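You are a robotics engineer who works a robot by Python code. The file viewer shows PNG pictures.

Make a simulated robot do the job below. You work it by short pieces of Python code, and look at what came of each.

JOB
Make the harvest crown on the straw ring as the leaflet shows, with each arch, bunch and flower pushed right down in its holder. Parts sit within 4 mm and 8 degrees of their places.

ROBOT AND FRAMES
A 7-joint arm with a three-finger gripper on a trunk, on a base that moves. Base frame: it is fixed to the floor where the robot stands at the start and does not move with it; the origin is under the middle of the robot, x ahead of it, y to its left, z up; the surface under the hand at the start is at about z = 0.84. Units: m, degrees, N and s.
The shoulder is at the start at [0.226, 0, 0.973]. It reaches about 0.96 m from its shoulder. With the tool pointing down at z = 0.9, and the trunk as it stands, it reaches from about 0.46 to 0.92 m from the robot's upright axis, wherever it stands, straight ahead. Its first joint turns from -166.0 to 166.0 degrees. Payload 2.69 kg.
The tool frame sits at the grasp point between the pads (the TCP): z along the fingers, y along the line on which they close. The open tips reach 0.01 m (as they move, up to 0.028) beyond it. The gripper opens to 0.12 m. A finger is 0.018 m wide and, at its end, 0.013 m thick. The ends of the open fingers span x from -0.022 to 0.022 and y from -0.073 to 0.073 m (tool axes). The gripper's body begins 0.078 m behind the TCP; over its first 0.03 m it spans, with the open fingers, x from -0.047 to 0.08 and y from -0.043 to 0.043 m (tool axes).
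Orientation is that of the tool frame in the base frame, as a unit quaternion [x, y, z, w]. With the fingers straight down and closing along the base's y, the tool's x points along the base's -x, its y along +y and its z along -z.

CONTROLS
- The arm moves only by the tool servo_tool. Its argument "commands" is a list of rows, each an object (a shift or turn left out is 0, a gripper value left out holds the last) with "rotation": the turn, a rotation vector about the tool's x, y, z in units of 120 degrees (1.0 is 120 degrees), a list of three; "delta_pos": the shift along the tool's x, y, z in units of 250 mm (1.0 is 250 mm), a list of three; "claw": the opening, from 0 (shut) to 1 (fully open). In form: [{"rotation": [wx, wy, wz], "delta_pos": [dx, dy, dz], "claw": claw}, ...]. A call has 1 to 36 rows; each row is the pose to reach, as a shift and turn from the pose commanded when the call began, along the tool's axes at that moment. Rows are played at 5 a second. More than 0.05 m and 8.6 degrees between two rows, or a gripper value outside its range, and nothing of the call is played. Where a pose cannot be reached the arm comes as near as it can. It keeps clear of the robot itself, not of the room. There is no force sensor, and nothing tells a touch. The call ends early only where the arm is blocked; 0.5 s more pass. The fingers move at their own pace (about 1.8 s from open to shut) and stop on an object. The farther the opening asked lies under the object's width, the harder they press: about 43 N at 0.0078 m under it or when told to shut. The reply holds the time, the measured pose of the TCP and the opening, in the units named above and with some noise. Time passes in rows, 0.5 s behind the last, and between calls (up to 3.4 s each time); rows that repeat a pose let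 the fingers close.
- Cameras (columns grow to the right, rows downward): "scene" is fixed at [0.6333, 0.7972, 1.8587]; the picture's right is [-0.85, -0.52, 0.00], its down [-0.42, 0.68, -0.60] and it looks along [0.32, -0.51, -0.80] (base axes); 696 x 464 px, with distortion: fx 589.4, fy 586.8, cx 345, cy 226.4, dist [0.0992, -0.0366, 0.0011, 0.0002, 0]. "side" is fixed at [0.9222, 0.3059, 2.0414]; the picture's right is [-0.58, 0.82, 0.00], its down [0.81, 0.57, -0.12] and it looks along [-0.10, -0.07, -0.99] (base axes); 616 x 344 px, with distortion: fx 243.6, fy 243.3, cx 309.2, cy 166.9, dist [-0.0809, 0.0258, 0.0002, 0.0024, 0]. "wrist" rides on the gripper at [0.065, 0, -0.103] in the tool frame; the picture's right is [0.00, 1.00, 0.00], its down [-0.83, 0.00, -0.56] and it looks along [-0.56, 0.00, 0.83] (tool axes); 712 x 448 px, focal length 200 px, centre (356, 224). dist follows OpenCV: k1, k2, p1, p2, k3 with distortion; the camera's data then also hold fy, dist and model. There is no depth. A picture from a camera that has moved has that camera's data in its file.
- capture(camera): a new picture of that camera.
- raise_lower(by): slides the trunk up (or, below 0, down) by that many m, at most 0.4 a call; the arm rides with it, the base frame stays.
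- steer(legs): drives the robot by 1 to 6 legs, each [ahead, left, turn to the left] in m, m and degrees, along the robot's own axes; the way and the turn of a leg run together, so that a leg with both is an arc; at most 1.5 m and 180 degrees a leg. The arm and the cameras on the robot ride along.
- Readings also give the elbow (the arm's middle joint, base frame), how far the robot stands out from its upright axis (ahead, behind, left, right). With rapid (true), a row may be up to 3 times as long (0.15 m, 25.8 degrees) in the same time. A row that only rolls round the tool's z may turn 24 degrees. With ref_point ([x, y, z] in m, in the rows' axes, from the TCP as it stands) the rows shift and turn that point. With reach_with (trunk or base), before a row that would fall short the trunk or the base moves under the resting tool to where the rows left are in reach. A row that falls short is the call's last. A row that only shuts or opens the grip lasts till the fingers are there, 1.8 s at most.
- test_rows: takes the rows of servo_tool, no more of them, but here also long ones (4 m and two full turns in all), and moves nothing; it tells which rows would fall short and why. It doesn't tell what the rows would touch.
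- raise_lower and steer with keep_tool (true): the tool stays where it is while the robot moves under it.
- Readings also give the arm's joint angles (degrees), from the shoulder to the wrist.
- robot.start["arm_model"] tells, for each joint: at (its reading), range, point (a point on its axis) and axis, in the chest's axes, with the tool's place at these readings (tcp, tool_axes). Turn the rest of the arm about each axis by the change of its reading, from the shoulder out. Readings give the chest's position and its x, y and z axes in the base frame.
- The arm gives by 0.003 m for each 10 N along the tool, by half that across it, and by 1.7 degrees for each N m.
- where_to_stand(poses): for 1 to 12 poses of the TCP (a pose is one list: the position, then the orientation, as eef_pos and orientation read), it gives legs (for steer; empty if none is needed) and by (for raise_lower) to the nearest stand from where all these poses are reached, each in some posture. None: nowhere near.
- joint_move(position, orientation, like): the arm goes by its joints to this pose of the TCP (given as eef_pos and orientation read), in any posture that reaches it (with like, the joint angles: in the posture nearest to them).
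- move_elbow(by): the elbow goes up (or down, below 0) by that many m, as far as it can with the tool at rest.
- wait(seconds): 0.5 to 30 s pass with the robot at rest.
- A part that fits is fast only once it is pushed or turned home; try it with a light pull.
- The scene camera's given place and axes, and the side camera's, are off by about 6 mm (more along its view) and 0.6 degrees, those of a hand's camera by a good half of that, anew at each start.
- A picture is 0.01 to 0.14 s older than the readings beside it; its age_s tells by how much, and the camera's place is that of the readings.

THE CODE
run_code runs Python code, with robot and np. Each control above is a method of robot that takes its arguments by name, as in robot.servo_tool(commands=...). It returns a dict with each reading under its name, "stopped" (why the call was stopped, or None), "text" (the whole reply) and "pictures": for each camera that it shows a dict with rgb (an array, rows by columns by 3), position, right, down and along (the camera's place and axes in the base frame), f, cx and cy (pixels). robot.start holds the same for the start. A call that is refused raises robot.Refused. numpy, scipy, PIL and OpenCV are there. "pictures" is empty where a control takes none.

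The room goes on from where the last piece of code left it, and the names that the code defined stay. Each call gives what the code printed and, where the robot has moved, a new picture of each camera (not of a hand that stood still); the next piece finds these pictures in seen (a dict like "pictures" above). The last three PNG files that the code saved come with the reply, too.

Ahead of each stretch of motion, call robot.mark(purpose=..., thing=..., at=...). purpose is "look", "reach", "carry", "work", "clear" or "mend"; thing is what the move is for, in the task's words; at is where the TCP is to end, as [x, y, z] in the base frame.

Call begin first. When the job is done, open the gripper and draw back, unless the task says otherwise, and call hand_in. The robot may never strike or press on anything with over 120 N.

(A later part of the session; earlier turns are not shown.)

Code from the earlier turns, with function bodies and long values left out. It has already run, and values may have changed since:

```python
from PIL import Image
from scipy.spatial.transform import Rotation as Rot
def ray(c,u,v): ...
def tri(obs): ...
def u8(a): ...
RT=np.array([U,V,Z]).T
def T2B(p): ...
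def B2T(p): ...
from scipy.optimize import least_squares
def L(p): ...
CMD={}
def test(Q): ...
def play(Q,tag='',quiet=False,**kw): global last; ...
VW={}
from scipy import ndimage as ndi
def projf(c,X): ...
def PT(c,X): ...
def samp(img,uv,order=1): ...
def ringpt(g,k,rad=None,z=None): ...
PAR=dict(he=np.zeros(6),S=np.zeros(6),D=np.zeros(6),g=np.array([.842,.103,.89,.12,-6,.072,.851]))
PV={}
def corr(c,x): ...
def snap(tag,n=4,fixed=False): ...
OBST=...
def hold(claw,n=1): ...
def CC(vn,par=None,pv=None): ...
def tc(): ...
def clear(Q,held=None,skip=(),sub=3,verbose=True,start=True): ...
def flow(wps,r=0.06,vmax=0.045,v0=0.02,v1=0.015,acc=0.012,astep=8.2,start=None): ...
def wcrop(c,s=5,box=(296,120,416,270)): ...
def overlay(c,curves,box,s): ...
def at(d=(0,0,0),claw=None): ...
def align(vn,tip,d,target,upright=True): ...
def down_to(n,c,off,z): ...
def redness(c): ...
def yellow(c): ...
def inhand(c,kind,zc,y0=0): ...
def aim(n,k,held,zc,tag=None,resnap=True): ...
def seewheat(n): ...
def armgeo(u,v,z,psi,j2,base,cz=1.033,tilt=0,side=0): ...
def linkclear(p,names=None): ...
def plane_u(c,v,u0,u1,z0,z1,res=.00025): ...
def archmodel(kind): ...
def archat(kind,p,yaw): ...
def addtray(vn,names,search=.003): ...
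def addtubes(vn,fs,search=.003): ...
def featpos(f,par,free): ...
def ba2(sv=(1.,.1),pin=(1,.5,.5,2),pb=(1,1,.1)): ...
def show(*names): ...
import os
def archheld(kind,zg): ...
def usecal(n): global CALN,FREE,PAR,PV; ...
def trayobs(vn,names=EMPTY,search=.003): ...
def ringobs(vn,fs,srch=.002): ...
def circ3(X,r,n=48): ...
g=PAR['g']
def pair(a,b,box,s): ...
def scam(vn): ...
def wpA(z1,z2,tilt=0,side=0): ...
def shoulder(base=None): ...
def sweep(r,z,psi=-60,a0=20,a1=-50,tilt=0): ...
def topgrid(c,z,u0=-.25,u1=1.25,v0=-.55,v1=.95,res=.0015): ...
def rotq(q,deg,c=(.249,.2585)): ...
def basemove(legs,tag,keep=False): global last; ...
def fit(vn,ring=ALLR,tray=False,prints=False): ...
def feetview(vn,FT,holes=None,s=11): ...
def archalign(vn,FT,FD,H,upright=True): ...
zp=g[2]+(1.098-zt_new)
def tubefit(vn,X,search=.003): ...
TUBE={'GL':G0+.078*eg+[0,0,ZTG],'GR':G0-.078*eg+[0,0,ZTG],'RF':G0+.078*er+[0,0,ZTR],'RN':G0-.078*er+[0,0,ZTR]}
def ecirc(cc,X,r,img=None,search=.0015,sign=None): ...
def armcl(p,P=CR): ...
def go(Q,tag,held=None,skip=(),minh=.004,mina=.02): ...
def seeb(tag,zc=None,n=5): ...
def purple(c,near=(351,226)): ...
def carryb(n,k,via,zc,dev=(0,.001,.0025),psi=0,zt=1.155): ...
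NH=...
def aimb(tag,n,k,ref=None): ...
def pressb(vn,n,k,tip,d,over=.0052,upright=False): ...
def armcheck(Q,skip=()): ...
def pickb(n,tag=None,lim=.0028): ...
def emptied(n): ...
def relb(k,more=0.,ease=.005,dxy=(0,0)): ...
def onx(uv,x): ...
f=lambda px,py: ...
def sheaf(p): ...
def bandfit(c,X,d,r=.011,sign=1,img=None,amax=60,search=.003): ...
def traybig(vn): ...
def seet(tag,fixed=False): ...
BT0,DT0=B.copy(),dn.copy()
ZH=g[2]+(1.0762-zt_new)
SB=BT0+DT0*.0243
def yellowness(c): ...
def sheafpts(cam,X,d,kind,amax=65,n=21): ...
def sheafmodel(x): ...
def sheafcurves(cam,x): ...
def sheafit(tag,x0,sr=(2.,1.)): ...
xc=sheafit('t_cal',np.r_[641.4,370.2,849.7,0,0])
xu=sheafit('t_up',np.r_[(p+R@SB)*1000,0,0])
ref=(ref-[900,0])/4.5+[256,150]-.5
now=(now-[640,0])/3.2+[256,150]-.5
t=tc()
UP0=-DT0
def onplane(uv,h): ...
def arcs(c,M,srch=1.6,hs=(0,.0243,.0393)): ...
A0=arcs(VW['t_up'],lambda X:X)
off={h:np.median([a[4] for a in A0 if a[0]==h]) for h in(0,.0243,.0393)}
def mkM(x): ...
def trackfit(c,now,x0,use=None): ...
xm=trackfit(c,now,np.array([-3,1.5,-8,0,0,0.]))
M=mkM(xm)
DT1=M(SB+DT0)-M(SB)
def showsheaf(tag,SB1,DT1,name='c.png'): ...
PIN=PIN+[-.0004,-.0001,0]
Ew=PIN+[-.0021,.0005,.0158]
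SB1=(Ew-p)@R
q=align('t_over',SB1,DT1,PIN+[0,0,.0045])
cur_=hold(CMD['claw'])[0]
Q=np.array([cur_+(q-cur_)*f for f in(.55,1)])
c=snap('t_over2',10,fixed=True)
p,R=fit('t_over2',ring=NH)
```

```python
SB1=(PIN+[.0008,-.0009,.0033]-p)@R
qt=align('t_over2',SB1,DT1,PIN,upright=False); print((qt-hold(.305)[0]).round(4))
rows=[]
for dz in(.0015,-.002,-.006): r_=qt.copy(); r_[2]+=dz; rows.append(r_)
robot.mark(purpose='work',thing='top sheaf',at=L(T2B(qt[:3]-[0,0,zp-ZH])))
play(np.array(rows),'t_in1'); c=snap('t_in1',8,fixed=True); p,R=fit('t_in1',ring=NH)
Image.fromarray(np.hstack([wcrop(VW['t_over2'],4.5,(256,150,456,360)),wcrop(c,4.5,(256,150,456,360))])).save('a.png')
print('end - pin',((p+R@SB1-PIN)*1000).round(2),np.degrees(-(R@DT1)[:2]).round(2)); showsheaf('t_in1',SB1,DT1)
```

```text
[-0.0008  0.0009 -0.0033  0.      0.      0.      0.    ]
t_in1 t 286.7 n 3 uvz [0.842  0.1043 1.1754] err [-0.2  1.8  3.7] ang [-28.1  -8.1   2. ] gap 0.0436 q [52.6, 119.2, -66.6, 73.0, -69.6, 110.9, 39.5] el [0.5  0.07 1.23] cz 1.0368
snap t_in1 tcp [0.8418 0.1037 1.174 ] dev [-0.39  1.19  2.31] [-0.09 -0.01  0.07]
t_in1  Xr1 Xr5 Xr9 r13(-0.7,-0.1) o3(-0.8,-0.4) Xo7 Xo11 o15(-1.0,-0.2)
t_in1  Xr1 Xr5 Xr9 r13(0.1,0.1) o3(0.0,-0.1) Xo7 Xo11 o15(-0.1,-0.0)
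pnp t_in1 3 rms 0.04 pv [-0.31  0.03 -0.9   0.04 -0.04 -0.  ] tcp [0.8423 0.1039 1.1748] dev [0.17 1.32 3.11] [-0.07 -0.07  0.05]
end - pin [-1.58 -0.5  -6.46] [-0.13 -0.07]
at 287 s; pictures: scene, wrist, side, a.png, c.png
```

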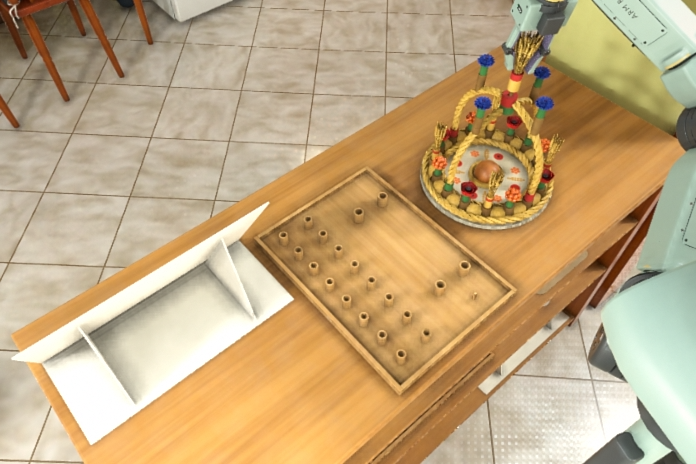

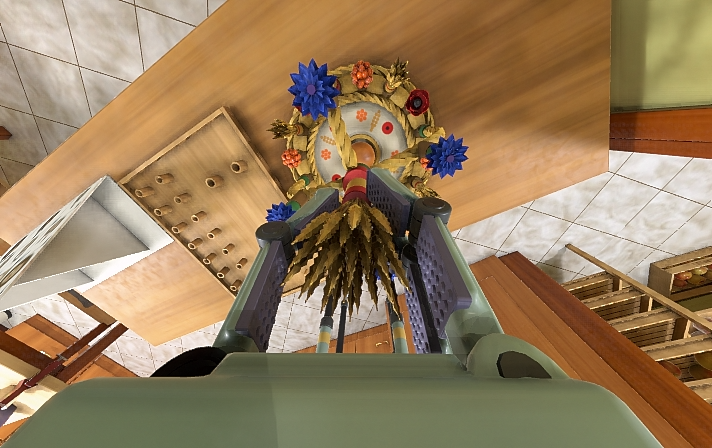

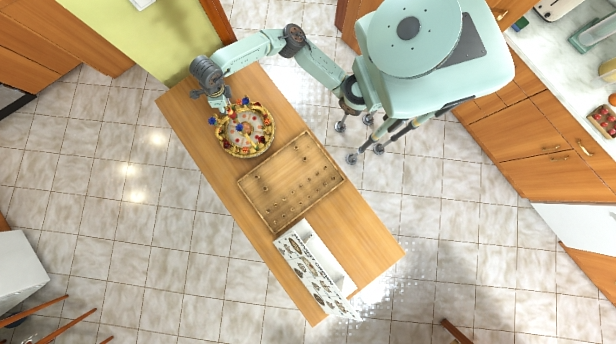

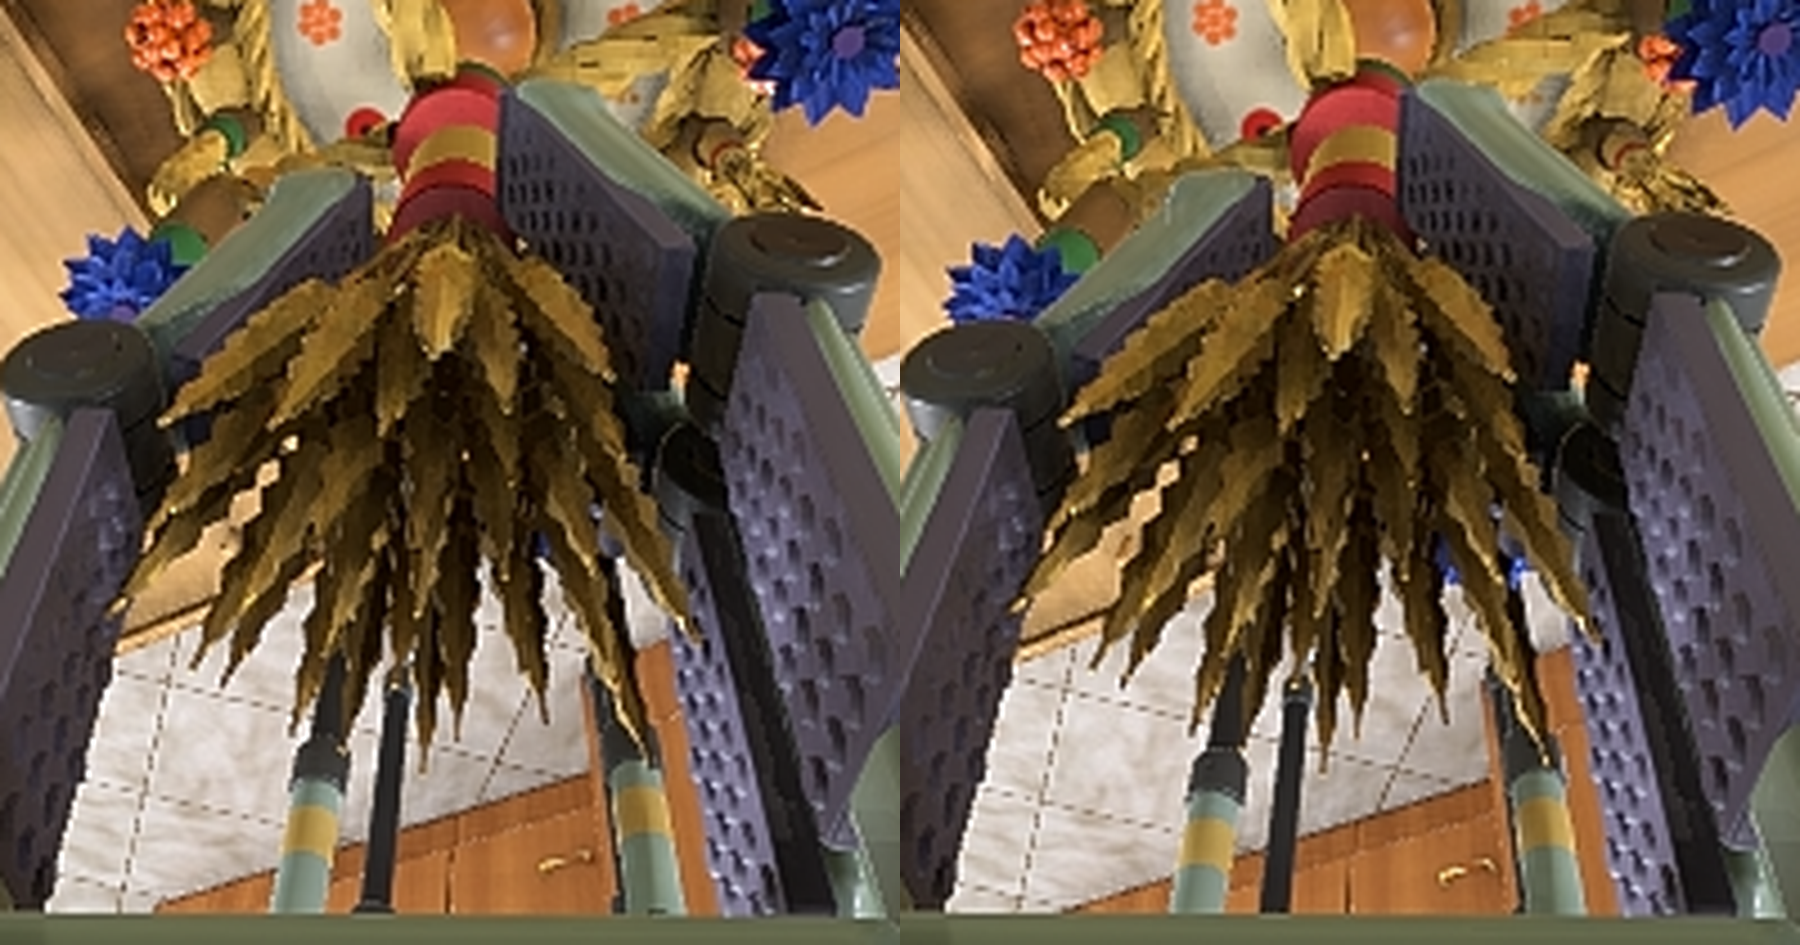

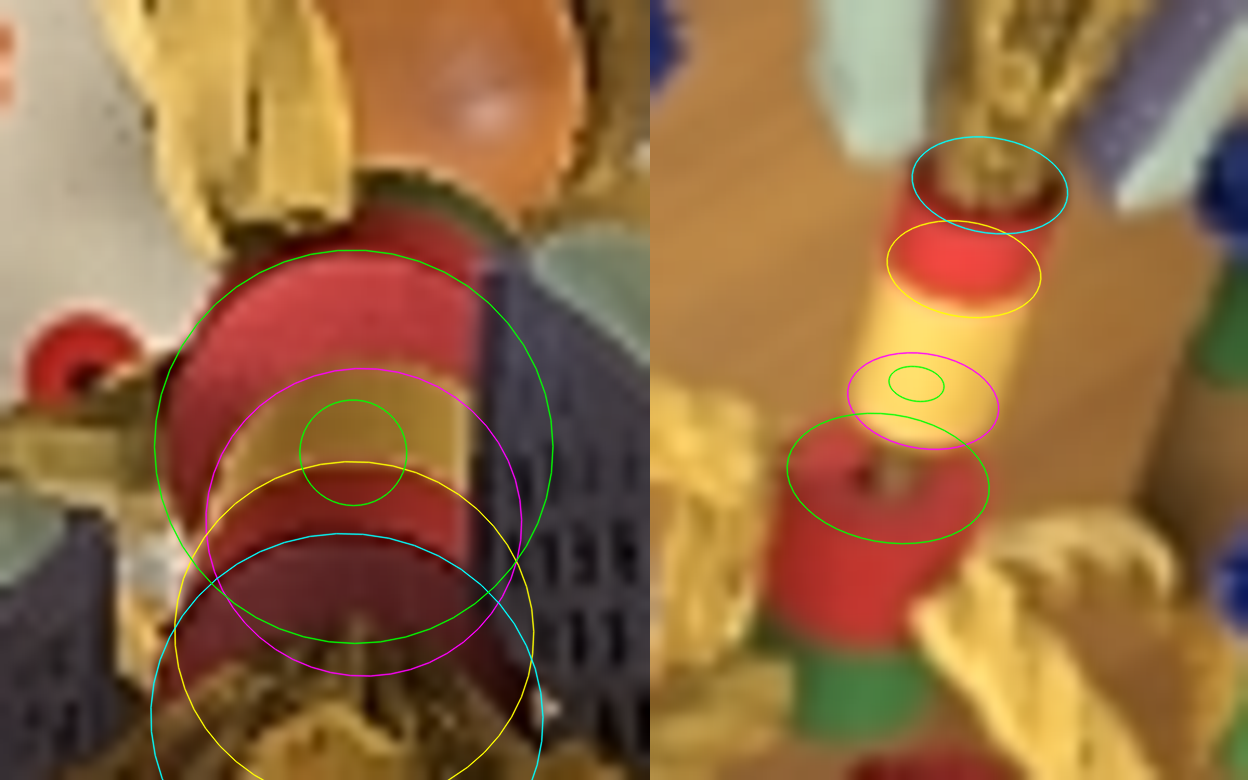

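```python
rem=(p+R@SB1)[2]-ZH; print(rem)
rows=[at((.0009,.0004,-dz)) for dz in(.006,rem-.002,rem+.002,rem+.0048,rem+.0048)]
play(np.array(rows),'t_in'); c=snap('t_in',8,fixed=True); p,R=fit('t_in',ring=NH)
Image.fromarray(np.hstack([wcrop(VW['t_in1'],4.5,(256,150,456,360)),wcrop(c,4.5,(256,150,456,360))])).save('a.png')
print('end - hub top',((p+R@SB1-np.r_[PIN[:2],ZH])*1000).round(2),np.degrees(-(R@DT1)[:2]).round(2)); showsheaf('t_in',SB1,DT1)
```

```text
0.015335642371753
t_in t 288.5 n 5 uvz [0.8436 0.1055 1.1587] err [0.5 2.5 7.1] ang [-27.7  -8.1   2.1] gap 0.042 q [53.6, 117.6, -66.9, 75.9, -70.0, 109.2, 40.2] el [0.5  0.07 1.22] cz 1.0369
snap t_in tcp [0.8425 0.1046 1.1579] dev [-0.59  1.67  6.28] [-0.04 -0.26  0.46]
t_in  Xr1 r5(-1.1,0.3) Xr9 r13(-0.8,0.4) o3(-0.9,0.5) Xo7 Xo11 o15(-0.9,0.3)
t_in  Xr1 r5(-0.1,-0.1) Xr9 r13(0.1,0.0) o3(0.1,0.1) Xo7 Xo11 o15(-0.0,-0.0)
pnp t_in 4 rms 0.03 pv [-0.08 -0.52 -0.06  0.06 -0.01  0.03] tcp [0.8431 0.1044 1.1576] dev [0.   1.49 6.07] [-0.07 -0.32  0.43]
end - hub top [-0.54  0.05 -1.86] [-0.38 -0.08]
at 289 s; pictures: scene, wrist, side, a.png, c.png
```

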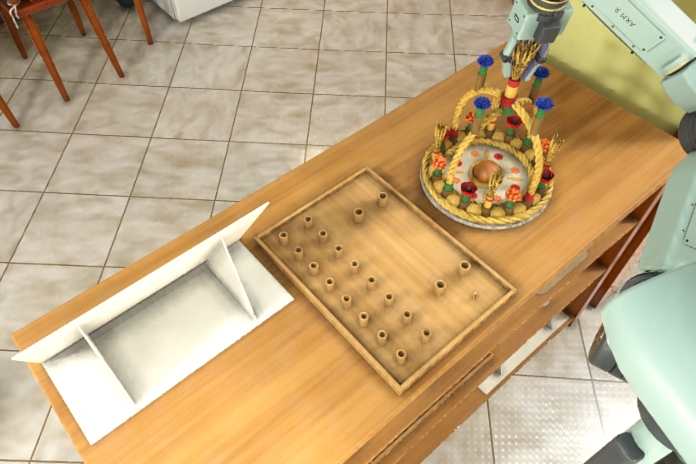

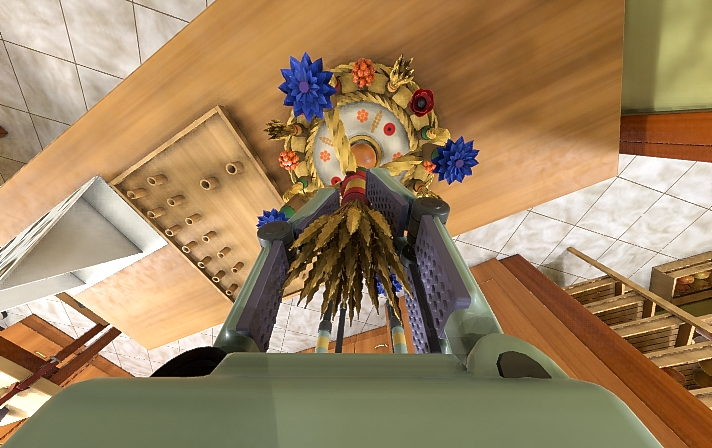

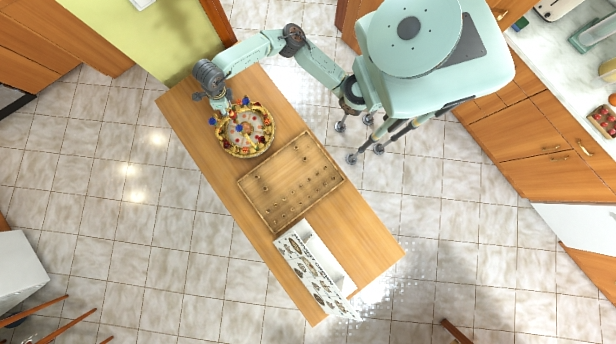

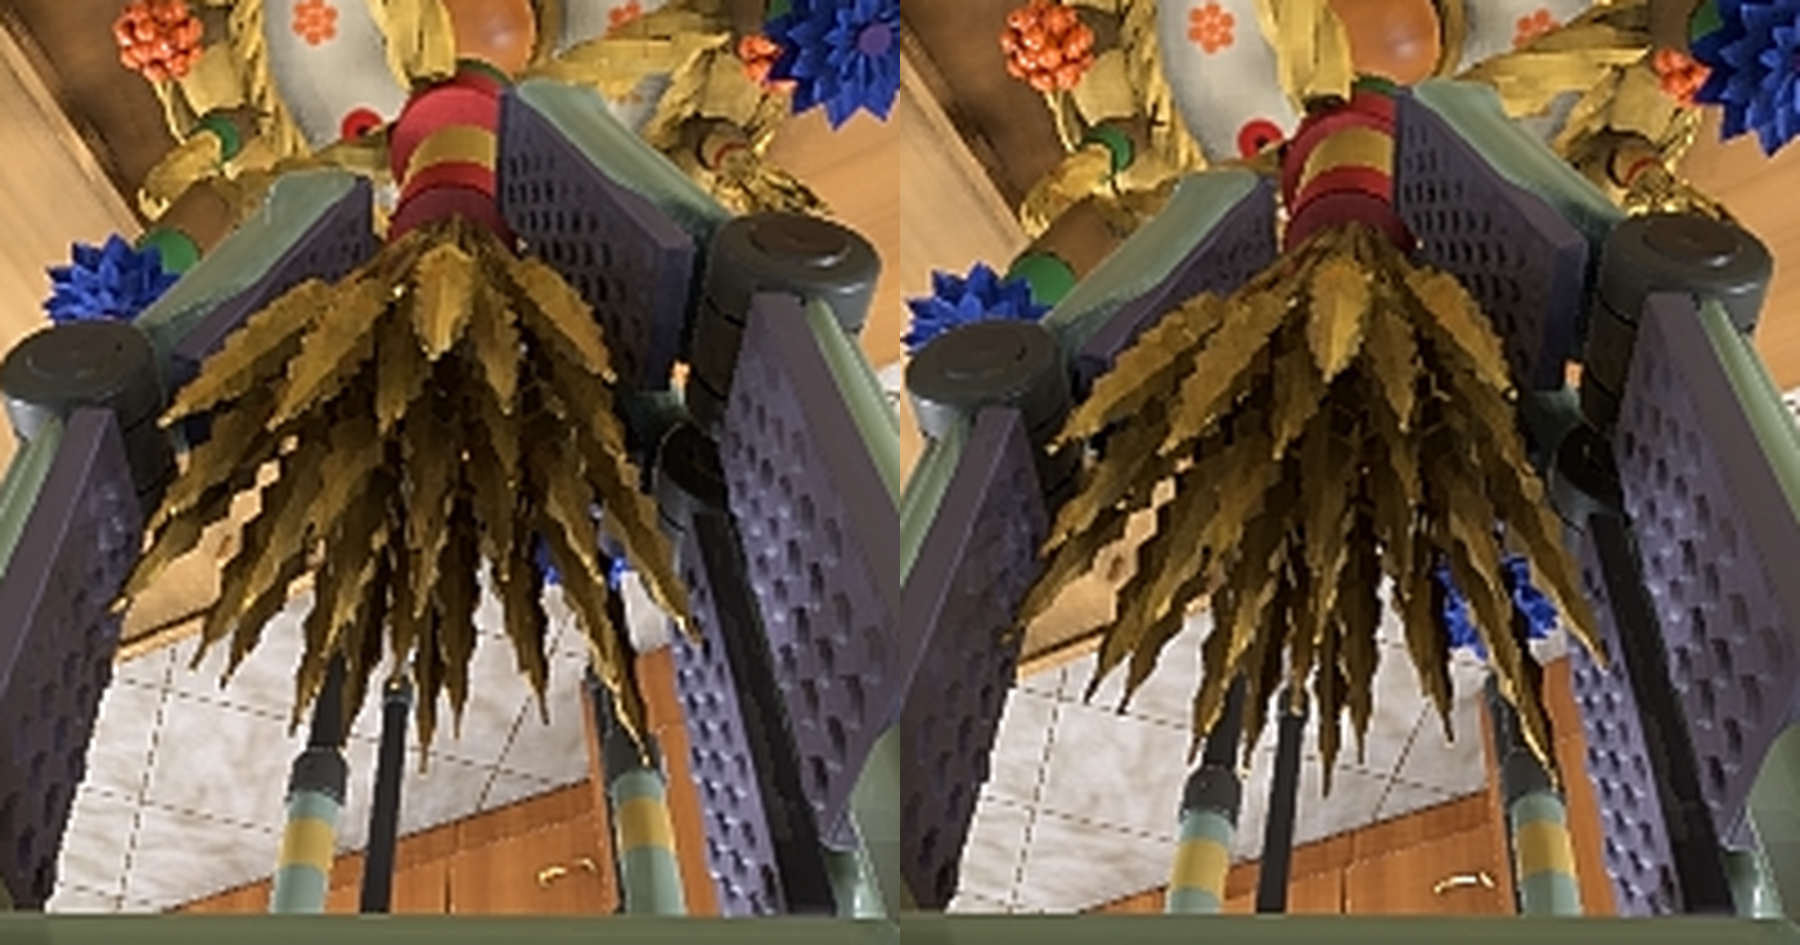

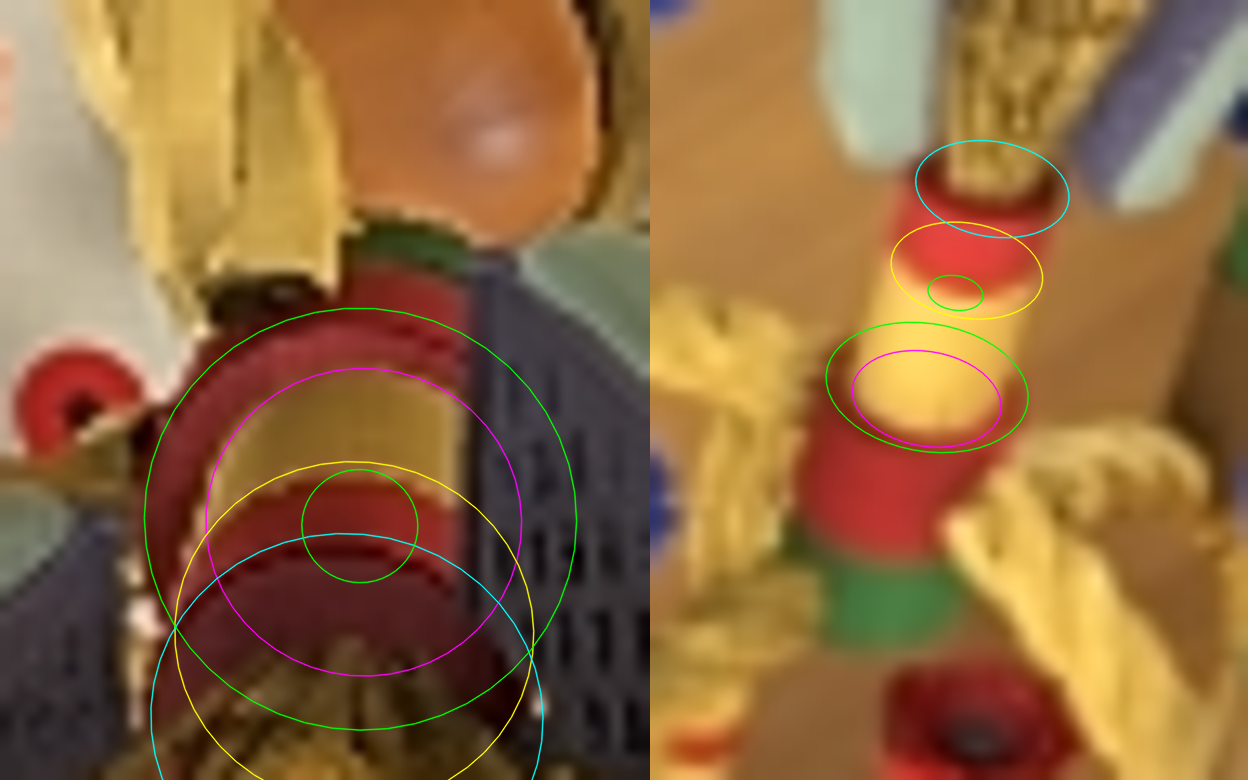

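```python
OBST['sheaf']=sheaf(np.r_[PIN[:2],ZH])
robot.mark(purpose='clear',thing='top sheaf',at=L(T2B([.70,.20,1.175])))
play(np.array([at((0,0,.0025)),at((0,0,.0025),.85)]),'t_rel'); c=snap('t_rel',8,fixed=True); p,R=fit('t_rel',ring=NH)
p0=hold(.85)[0]; eh=np.array([np.cos(np.radians(p0[3])),np.sin(np.radians(p0[3])),0])
Q=flow([(*(p0[:3]-.02*eh+[0,0,.018]),*p0[3:6],.85,.02),(*(p0[:3]-.09*eh+[0,0,.028]),p0[3],-6,0,.9),(.69,.215,1.172,p0[3],0,0,1.)],v0=.012,v1=.012)
Qt=Q.copy(); Qt[:,:3]+=[0,.0015,.002]
o=clear(Qt,sub=4); print([(Q[i,:3].round(3).tolist(),round(min(x[0] for x in o[4*i+1:4*i+5])*1000),str(o[4*i+4][1])) for i in range(len(Q))]); print(test(Q))
Image.fromarray(u8(c['rgb'])).resize((1424,896),Image.LANCZOS).save('b.png')
```

```text
t_rel t 289.8 n 2 uvz [0.8427 0.1033 1.1578] err [-0.4  0.3  3.7] ang [-27.9  -8.1   2. ] gap 0.1016 q [53.5, 117.7, -67.1, 75.6, -70.0, 109.4, 40.0] el [0.5  0.07 1.22] cz 1.0368
snap t_rel tcp [0.8435 0.1043 1.1571] dev [0.37 1.34 3.05] [0.   0.08 0.42]
t_rel  Xr1 r5(-0.5,0.9) r9(-0.5,1.2) r13(-0.7,1.2) o3(-0.7,1.1) Xo7 Xo11 o15(-0.8,1.1)
t_rel  Xr1 r5(0.1,-0.2) r9(0.0,0.1) r13(0.0,-0.0) o3(-0.0,0.1) Xo7 Xo11 o15(-0.1,-0.0)
pnp t_rel 5 rms 0.04 pv [ 0.35 -0.35 -0.97  0.06  0.05 -0.  ] tcp [0.844  0.1035 1.1578] dev [0.9  0.54 3.71] [-0.06  0.05  0.44]
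hand -0.002 (sheaf, row 0.0)  rows 7
[([0.832, 0.109, 1.164], 2, 'sheaf'), ([0.811, 0.12, 1.174], 14, 'sheaf'), ([0.78, 0.138, 1.179], 25, 'BRN'), ([0.747, 0.162, 1.179], 31, 'BRN'), ([0.72, 0.186, 1.176], 37, 'BRN'), ([0.702, 0.204, 1.174], 54, 'BRN'), ([0.69, 0.215, 1.172], 72, 'BRN')]
every row is in reach
at 290 s; pictures: scene, wrist, side, b.png
```

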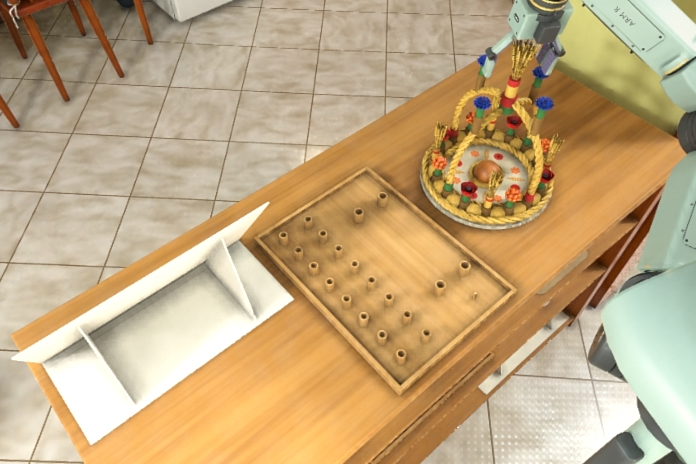

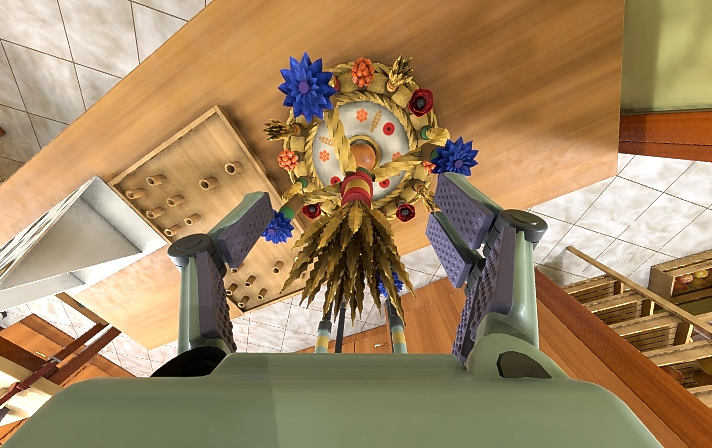

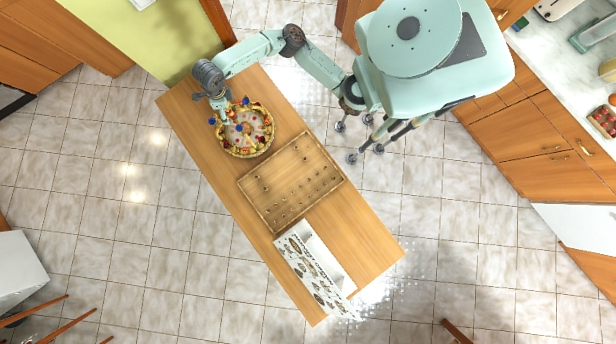

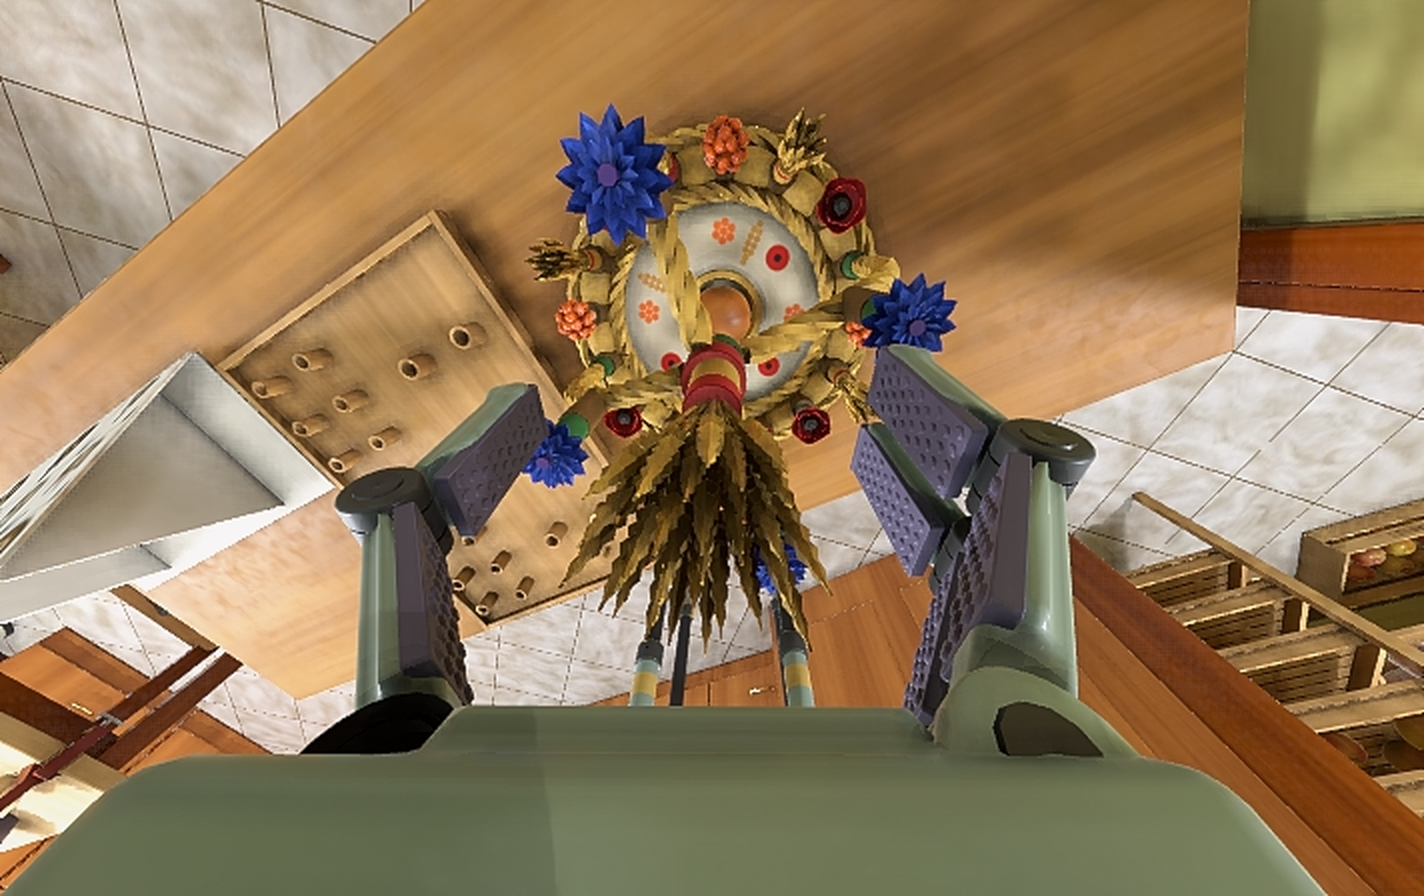

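```python
Q=flow([(*(p0[:3]-.006*eh+[0,0,.022]),*p0[3:6],.85,.015),(*(p0[:3]-.09*eh+[0,0,.031]),p0[3],-6,0,.9),(.665,.27,1.17,p0[3],0,0,1.)],v0=.012,v1=.012)
Qt=Q.copy(); Qt[:,:3]+=[0,.0015,.002]
o=clear(Qt,sub=4); print([(Q[i,:3].round(3).tolist(),round(min(x[0] for x in o[4*i+1:4*i+5])*1000),str(o[4*i+4][1])) for i in range(len(Q))]); t_=test(Q); print(t_)
if 'fall short' not in t_:
    robot.mark(purpose='clear',thing='top sheaf',at=L(T2B(Q[-1][:3])))
    play(Q,'end'); c=snap('end',12,fixed=True)
    cs=scam('end'); Image.fromarray(overlay(cs,[],(405,25,585,240),5.5)).save('a.png')
    cd=corr(c['D'],PAR['D']); Image.fromarray(overlay(cd,[],(200,80,290,170),11)).save('b.png')
    Image.fromarray(u8(c['rgb'])).resize((1424,896),Image.LANCZOS).save('c.png')
```

```text
hand -0.002 (sheaf, row 0.0)  rows 8
[([0.838, 0.106, 1.17], 3, 'sheaf'), ([0.814, 0.119, 1.179], 18, 'sheaf'), ([0.78, 0.139, 1.182], 28, 'BRN'), ([0.747, 0.169, 1.182], 34, 'BRN'), ([0.719, 0.202, 1.178], 40, 'BRN'), ([0.694, 0.234, 1.174], 65, 'BRN'), ([0.676, 0.256, 1.172], 94, 'BRN'), ([0.665, 0.27, 1.17], 117, 'BRN')]
every row is in reach
end t 291.8 n 8 uvz [0.6633 0.2725 1.1741] err [-1.7  2.5  4.1] ang [-28.2  -0.4  -0.3] gap 0.1196 q [67.9, 122.3, -47.1, 108.3, -42.4, 112.4, 71.7] el [0.41 0.07 1.25] cz 1.0358
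snap end tcp [0.6635 0.27   1.1737] dev [-1.48  0.05  3.73] [-0.46  0.01  0.09]
at 292 s; pictures: scene, wrist, side, a.png, b.png, c.png
```

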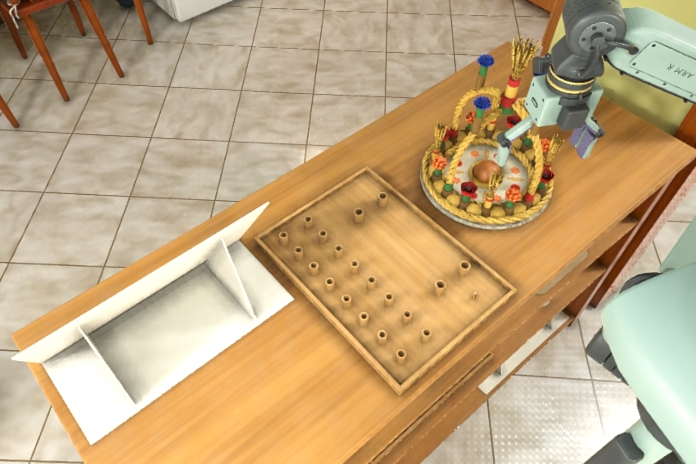

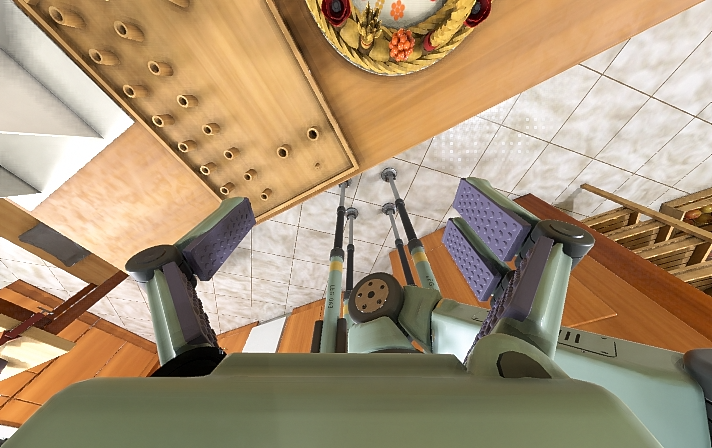

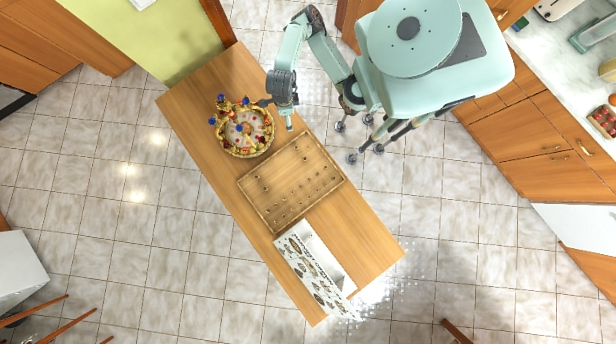

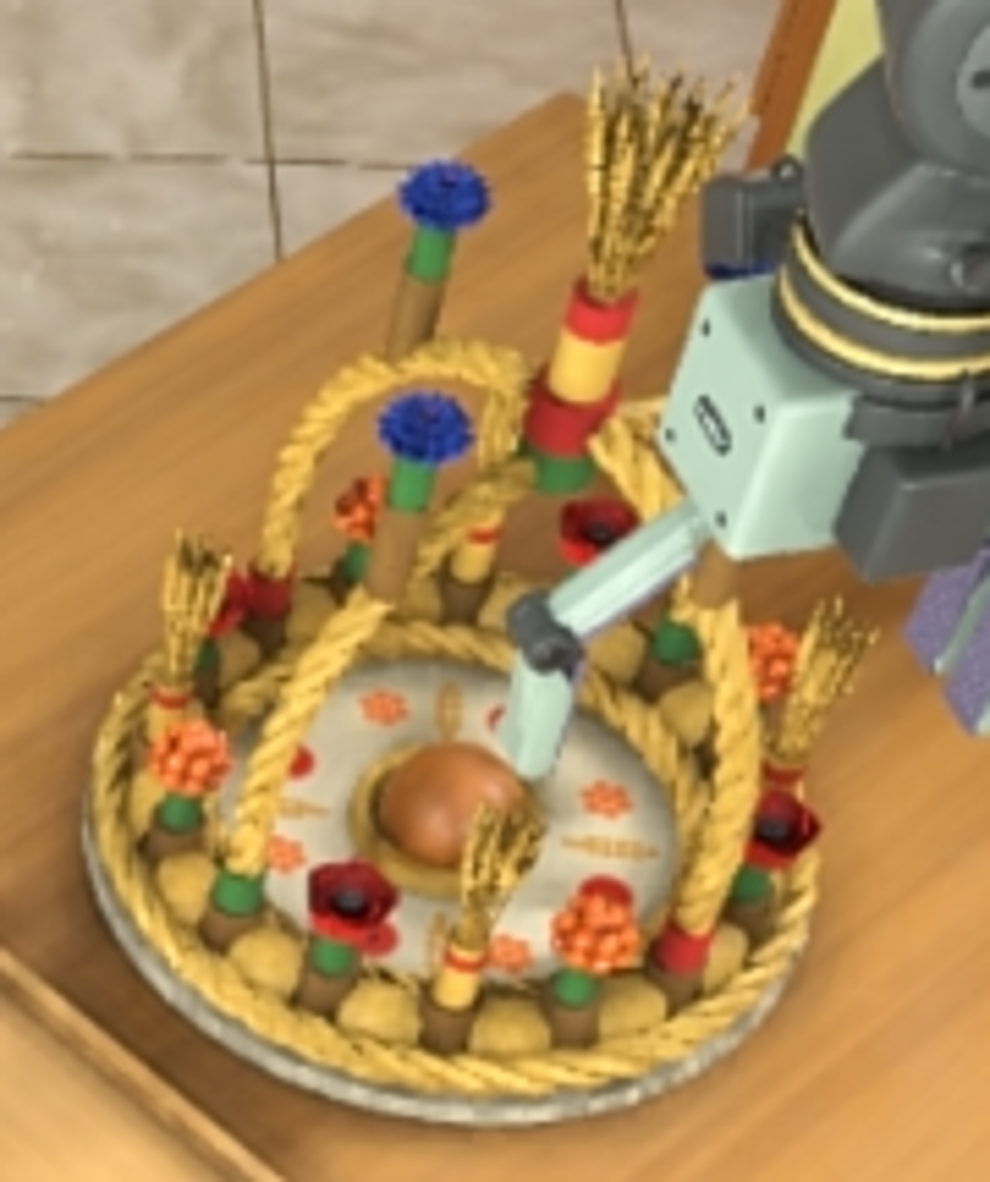

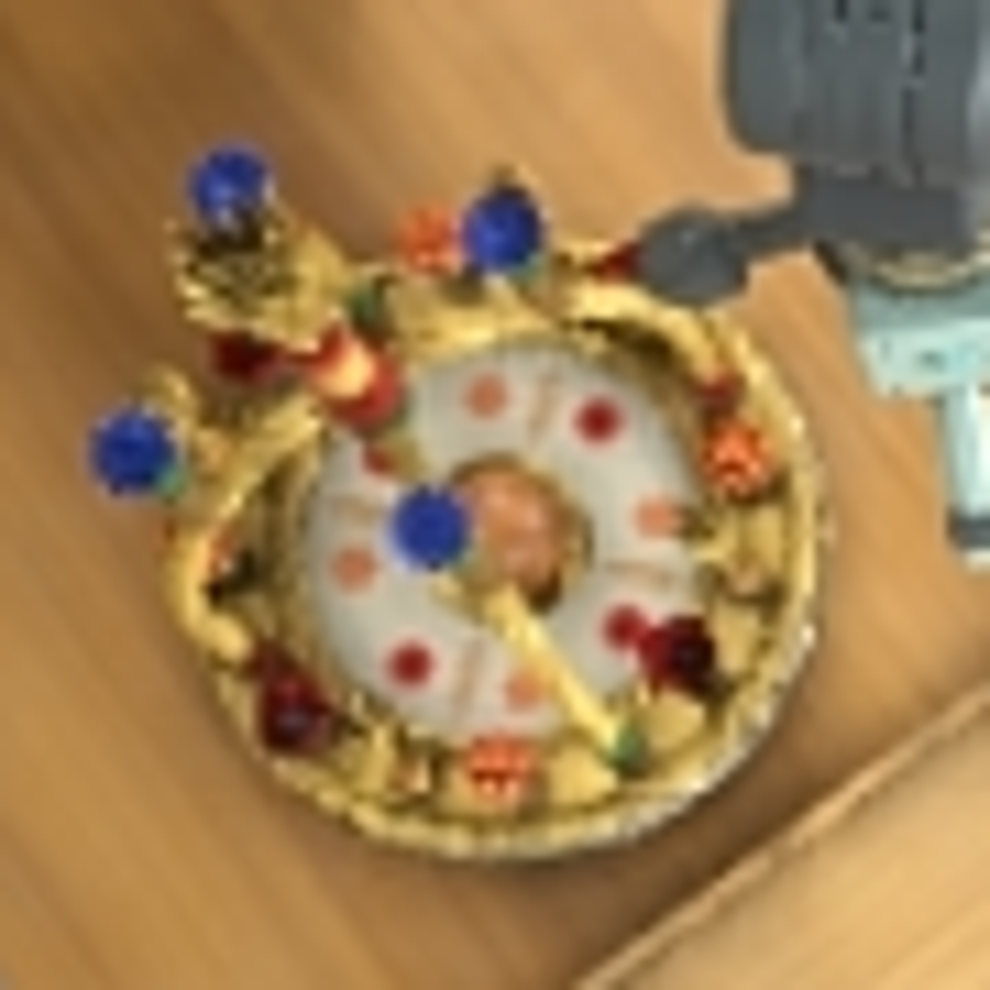

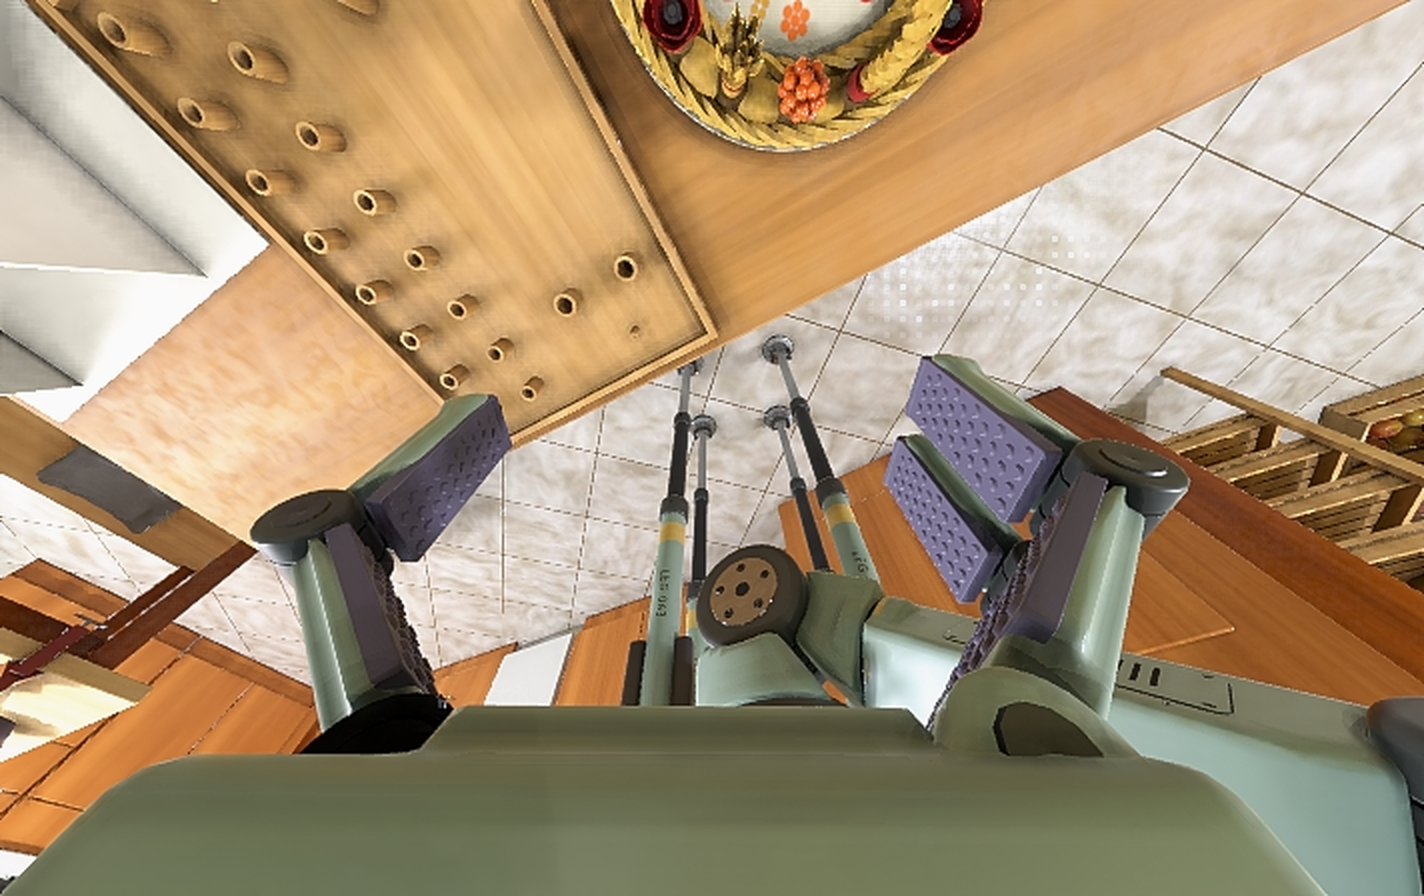

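```python
cs=scam('end'); cd=corr(VW['end']['D'],PAR['D']); cw=CC('t_rel'); cs2=scam('t_over2')
def bluec(c,X,w):
    im=np.asarray(c['rgb'],np.float32); uv=PT(c,X); x0,y0=int(uv[0]),int(uv[1]); s=im[y0-w:y0+w+1,x0-w:x0+w+1]; m=np.clip((s[...,2]-s[...,0])/(s[...,2]+s[...,0]+20)*3,0,1)*(s[...,2]>s[...,1]*1.3); yy,xx=np.mgrid[-w:w+1,-w:w+1]; return np.array([x0+(m*xx).sum()/m.sum(),y0+(m*yy).sum()/m.sum()])
for k in TUBE:
    X=TUBE[k]+[0,0,.033]; a=bluec(cs2,X,11); b=bluec(cd,X,6); b0=bluec(corr(VW['t_up']['D'],PAR['D']),X,6); P,rs=tri([(cs2,*a),(cd,*b)])
    print(k,'head off nominal mm',((B2T(P)-X)*1000).round(1),'moved since before the sheaf, px',(b-b0).round(2))
for k in('RF','GR','GL'):
    uv=PT(cw,TUBE[k]+[0,0,.0405]); u_,r_=purple(cw,(int(uv[0]),int(uv[1]))); o,r=ray(cw,*u_); o,r=B2T(o),B2T(r); X=o+r*(TUBE[k][2]+.0405-o[2])/r[2]; print(k,'top centre from the wrist view',((X-TUBE[k])[:2]*1000).round(1))
c0=np.r_[g[:2],0]; cur=[(PT(cs,circ3(c0+[0,0,z],r_)),col) for z,r_,col in((ZH,.0149,(0,255,0)),(ZH,.011,(255,0,255)),(ZH+.0243,.011,(255,255,0)),(ZH+.0393,.011,(0,255,255)),(ZH+.12,.024,(255,255,255)))]
for k in('RF','GL'): cur+=[(PT(cs,circ3(TUBE[k],.0083)),(0,255,255)),(PT(cs,circ3(TUBE[k]+[0,0,.0317],.0177)),(255,255,255))]
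for k in range(16):
    cur.append((PT(cs,circ3(ringpt(g,k),.0094 if k%4==0 else .0083)),(0,255,255)))
    if k%2: cur.append((PT(cs,circ3(ringpt(g,k)+[0,0,.034],.017)),(255,255,255)))
Image.fromarray(overlay(cs,cur,(415,30,575,235),6.5)).save('a.png')
s0=VW['g_pre']['S']['rgb']; s1=VW['end']['S']['rgb']; print('leaflet and tray corner change (grey levels)',np.abs(s0[200:450,10:280].mean(2)/s0[200:450,10:280].mean()-s1[200:450,10:280].mean(2)/s1[200:450,10:280].mean()).mean()*128)
```

```text
GL head off nominal mm [ 0.5  0.4 -2.3] moved since before the sheaf, px [ 0.05 -0.12]
GR head off nominal mm [ 0.7 -2.1 -3.9] moved since before the sheaf, px [-0.4  -0.65]
RF head off nominal mm [-0.4  2.3 -1. ] moved since before the sheaf, px [ 0.02 -0.05]
RN head off nominal mm [ 0.1  3.1 -0.3] moved since before the sheaf, px [0.07 0.19]
RF top centre from the wrist view [-0.7  0.7]
GR top centre from the wrist view [0.4 0.2]
GL top centre from the wrist view [ 0.6 -3.3]
leaflet and tray corner change (grey levels) 2.9374893
at 292 s; pictures: a.png
```

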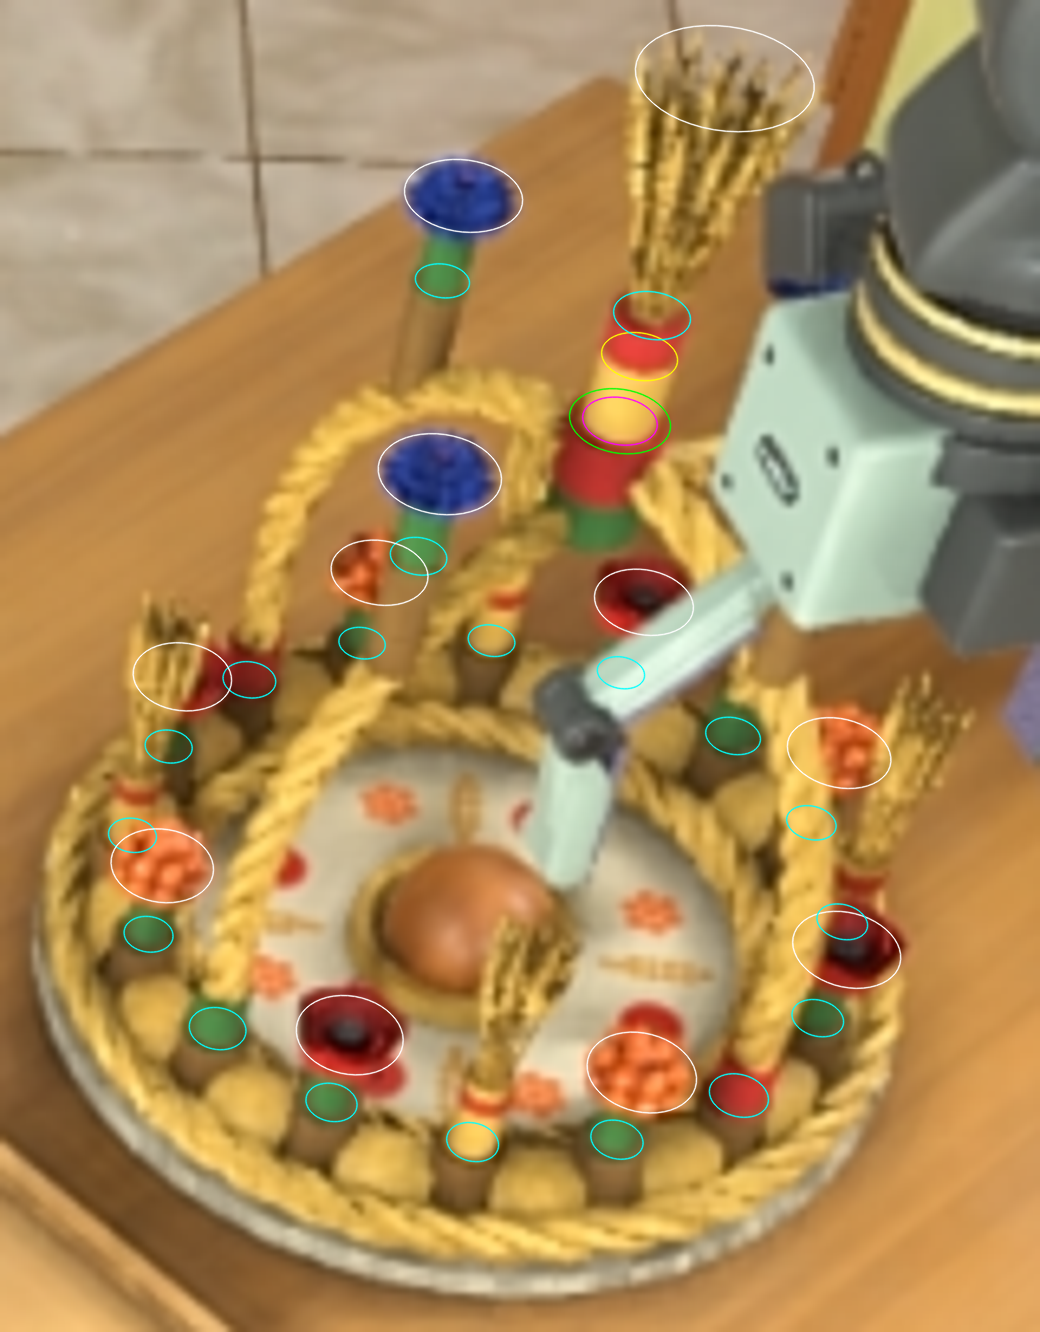

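```python
rows_=[]
for cam,w,s in((cw,36,6),(scam('t_in'),18,12)):
    ims=[]
    for k in TUBE:
        uv=PT(cam,TUBE[k]+[0,0,.025]); box=(int(uv[0])-w,int(uv[1])-w,int(uv[0])+w,int(uv[1])+w)
        ims.append(overlay(cam,[(PT(cam,circ3(TUBE[k]+[0,0,.0317],.0177)),(255,255,255)),(PT(cam,circ3(TUBE[k]+[0,0,.0405],.0026)),(0,255,0)),(PT(cam,circ3(TUBE[k],.0083)),(0,255,255))],box,s))
    rows_.append(np.hstack(ims))
Image.fromarray(np.vstack(rows_)).save('f.png'); print(list(TUBE))
for k in TUBE:
    X=TUBE[k]+[0,0,.033]; cam=scam('t_in'); a=bluec(cam,X,11); print(k,'scene px off',(a-PT(cam,X)).round(2))
```

```text
['GL', 'GR', 'RF', 'RN']
GL scene px off [-0.42  0.92]
GR scene px off [-0.12  1.39]
RF scene px off [-0.96  1.45]
RN scene px off [-1.14  1.24]
at 292 s; pictures: f.png
```

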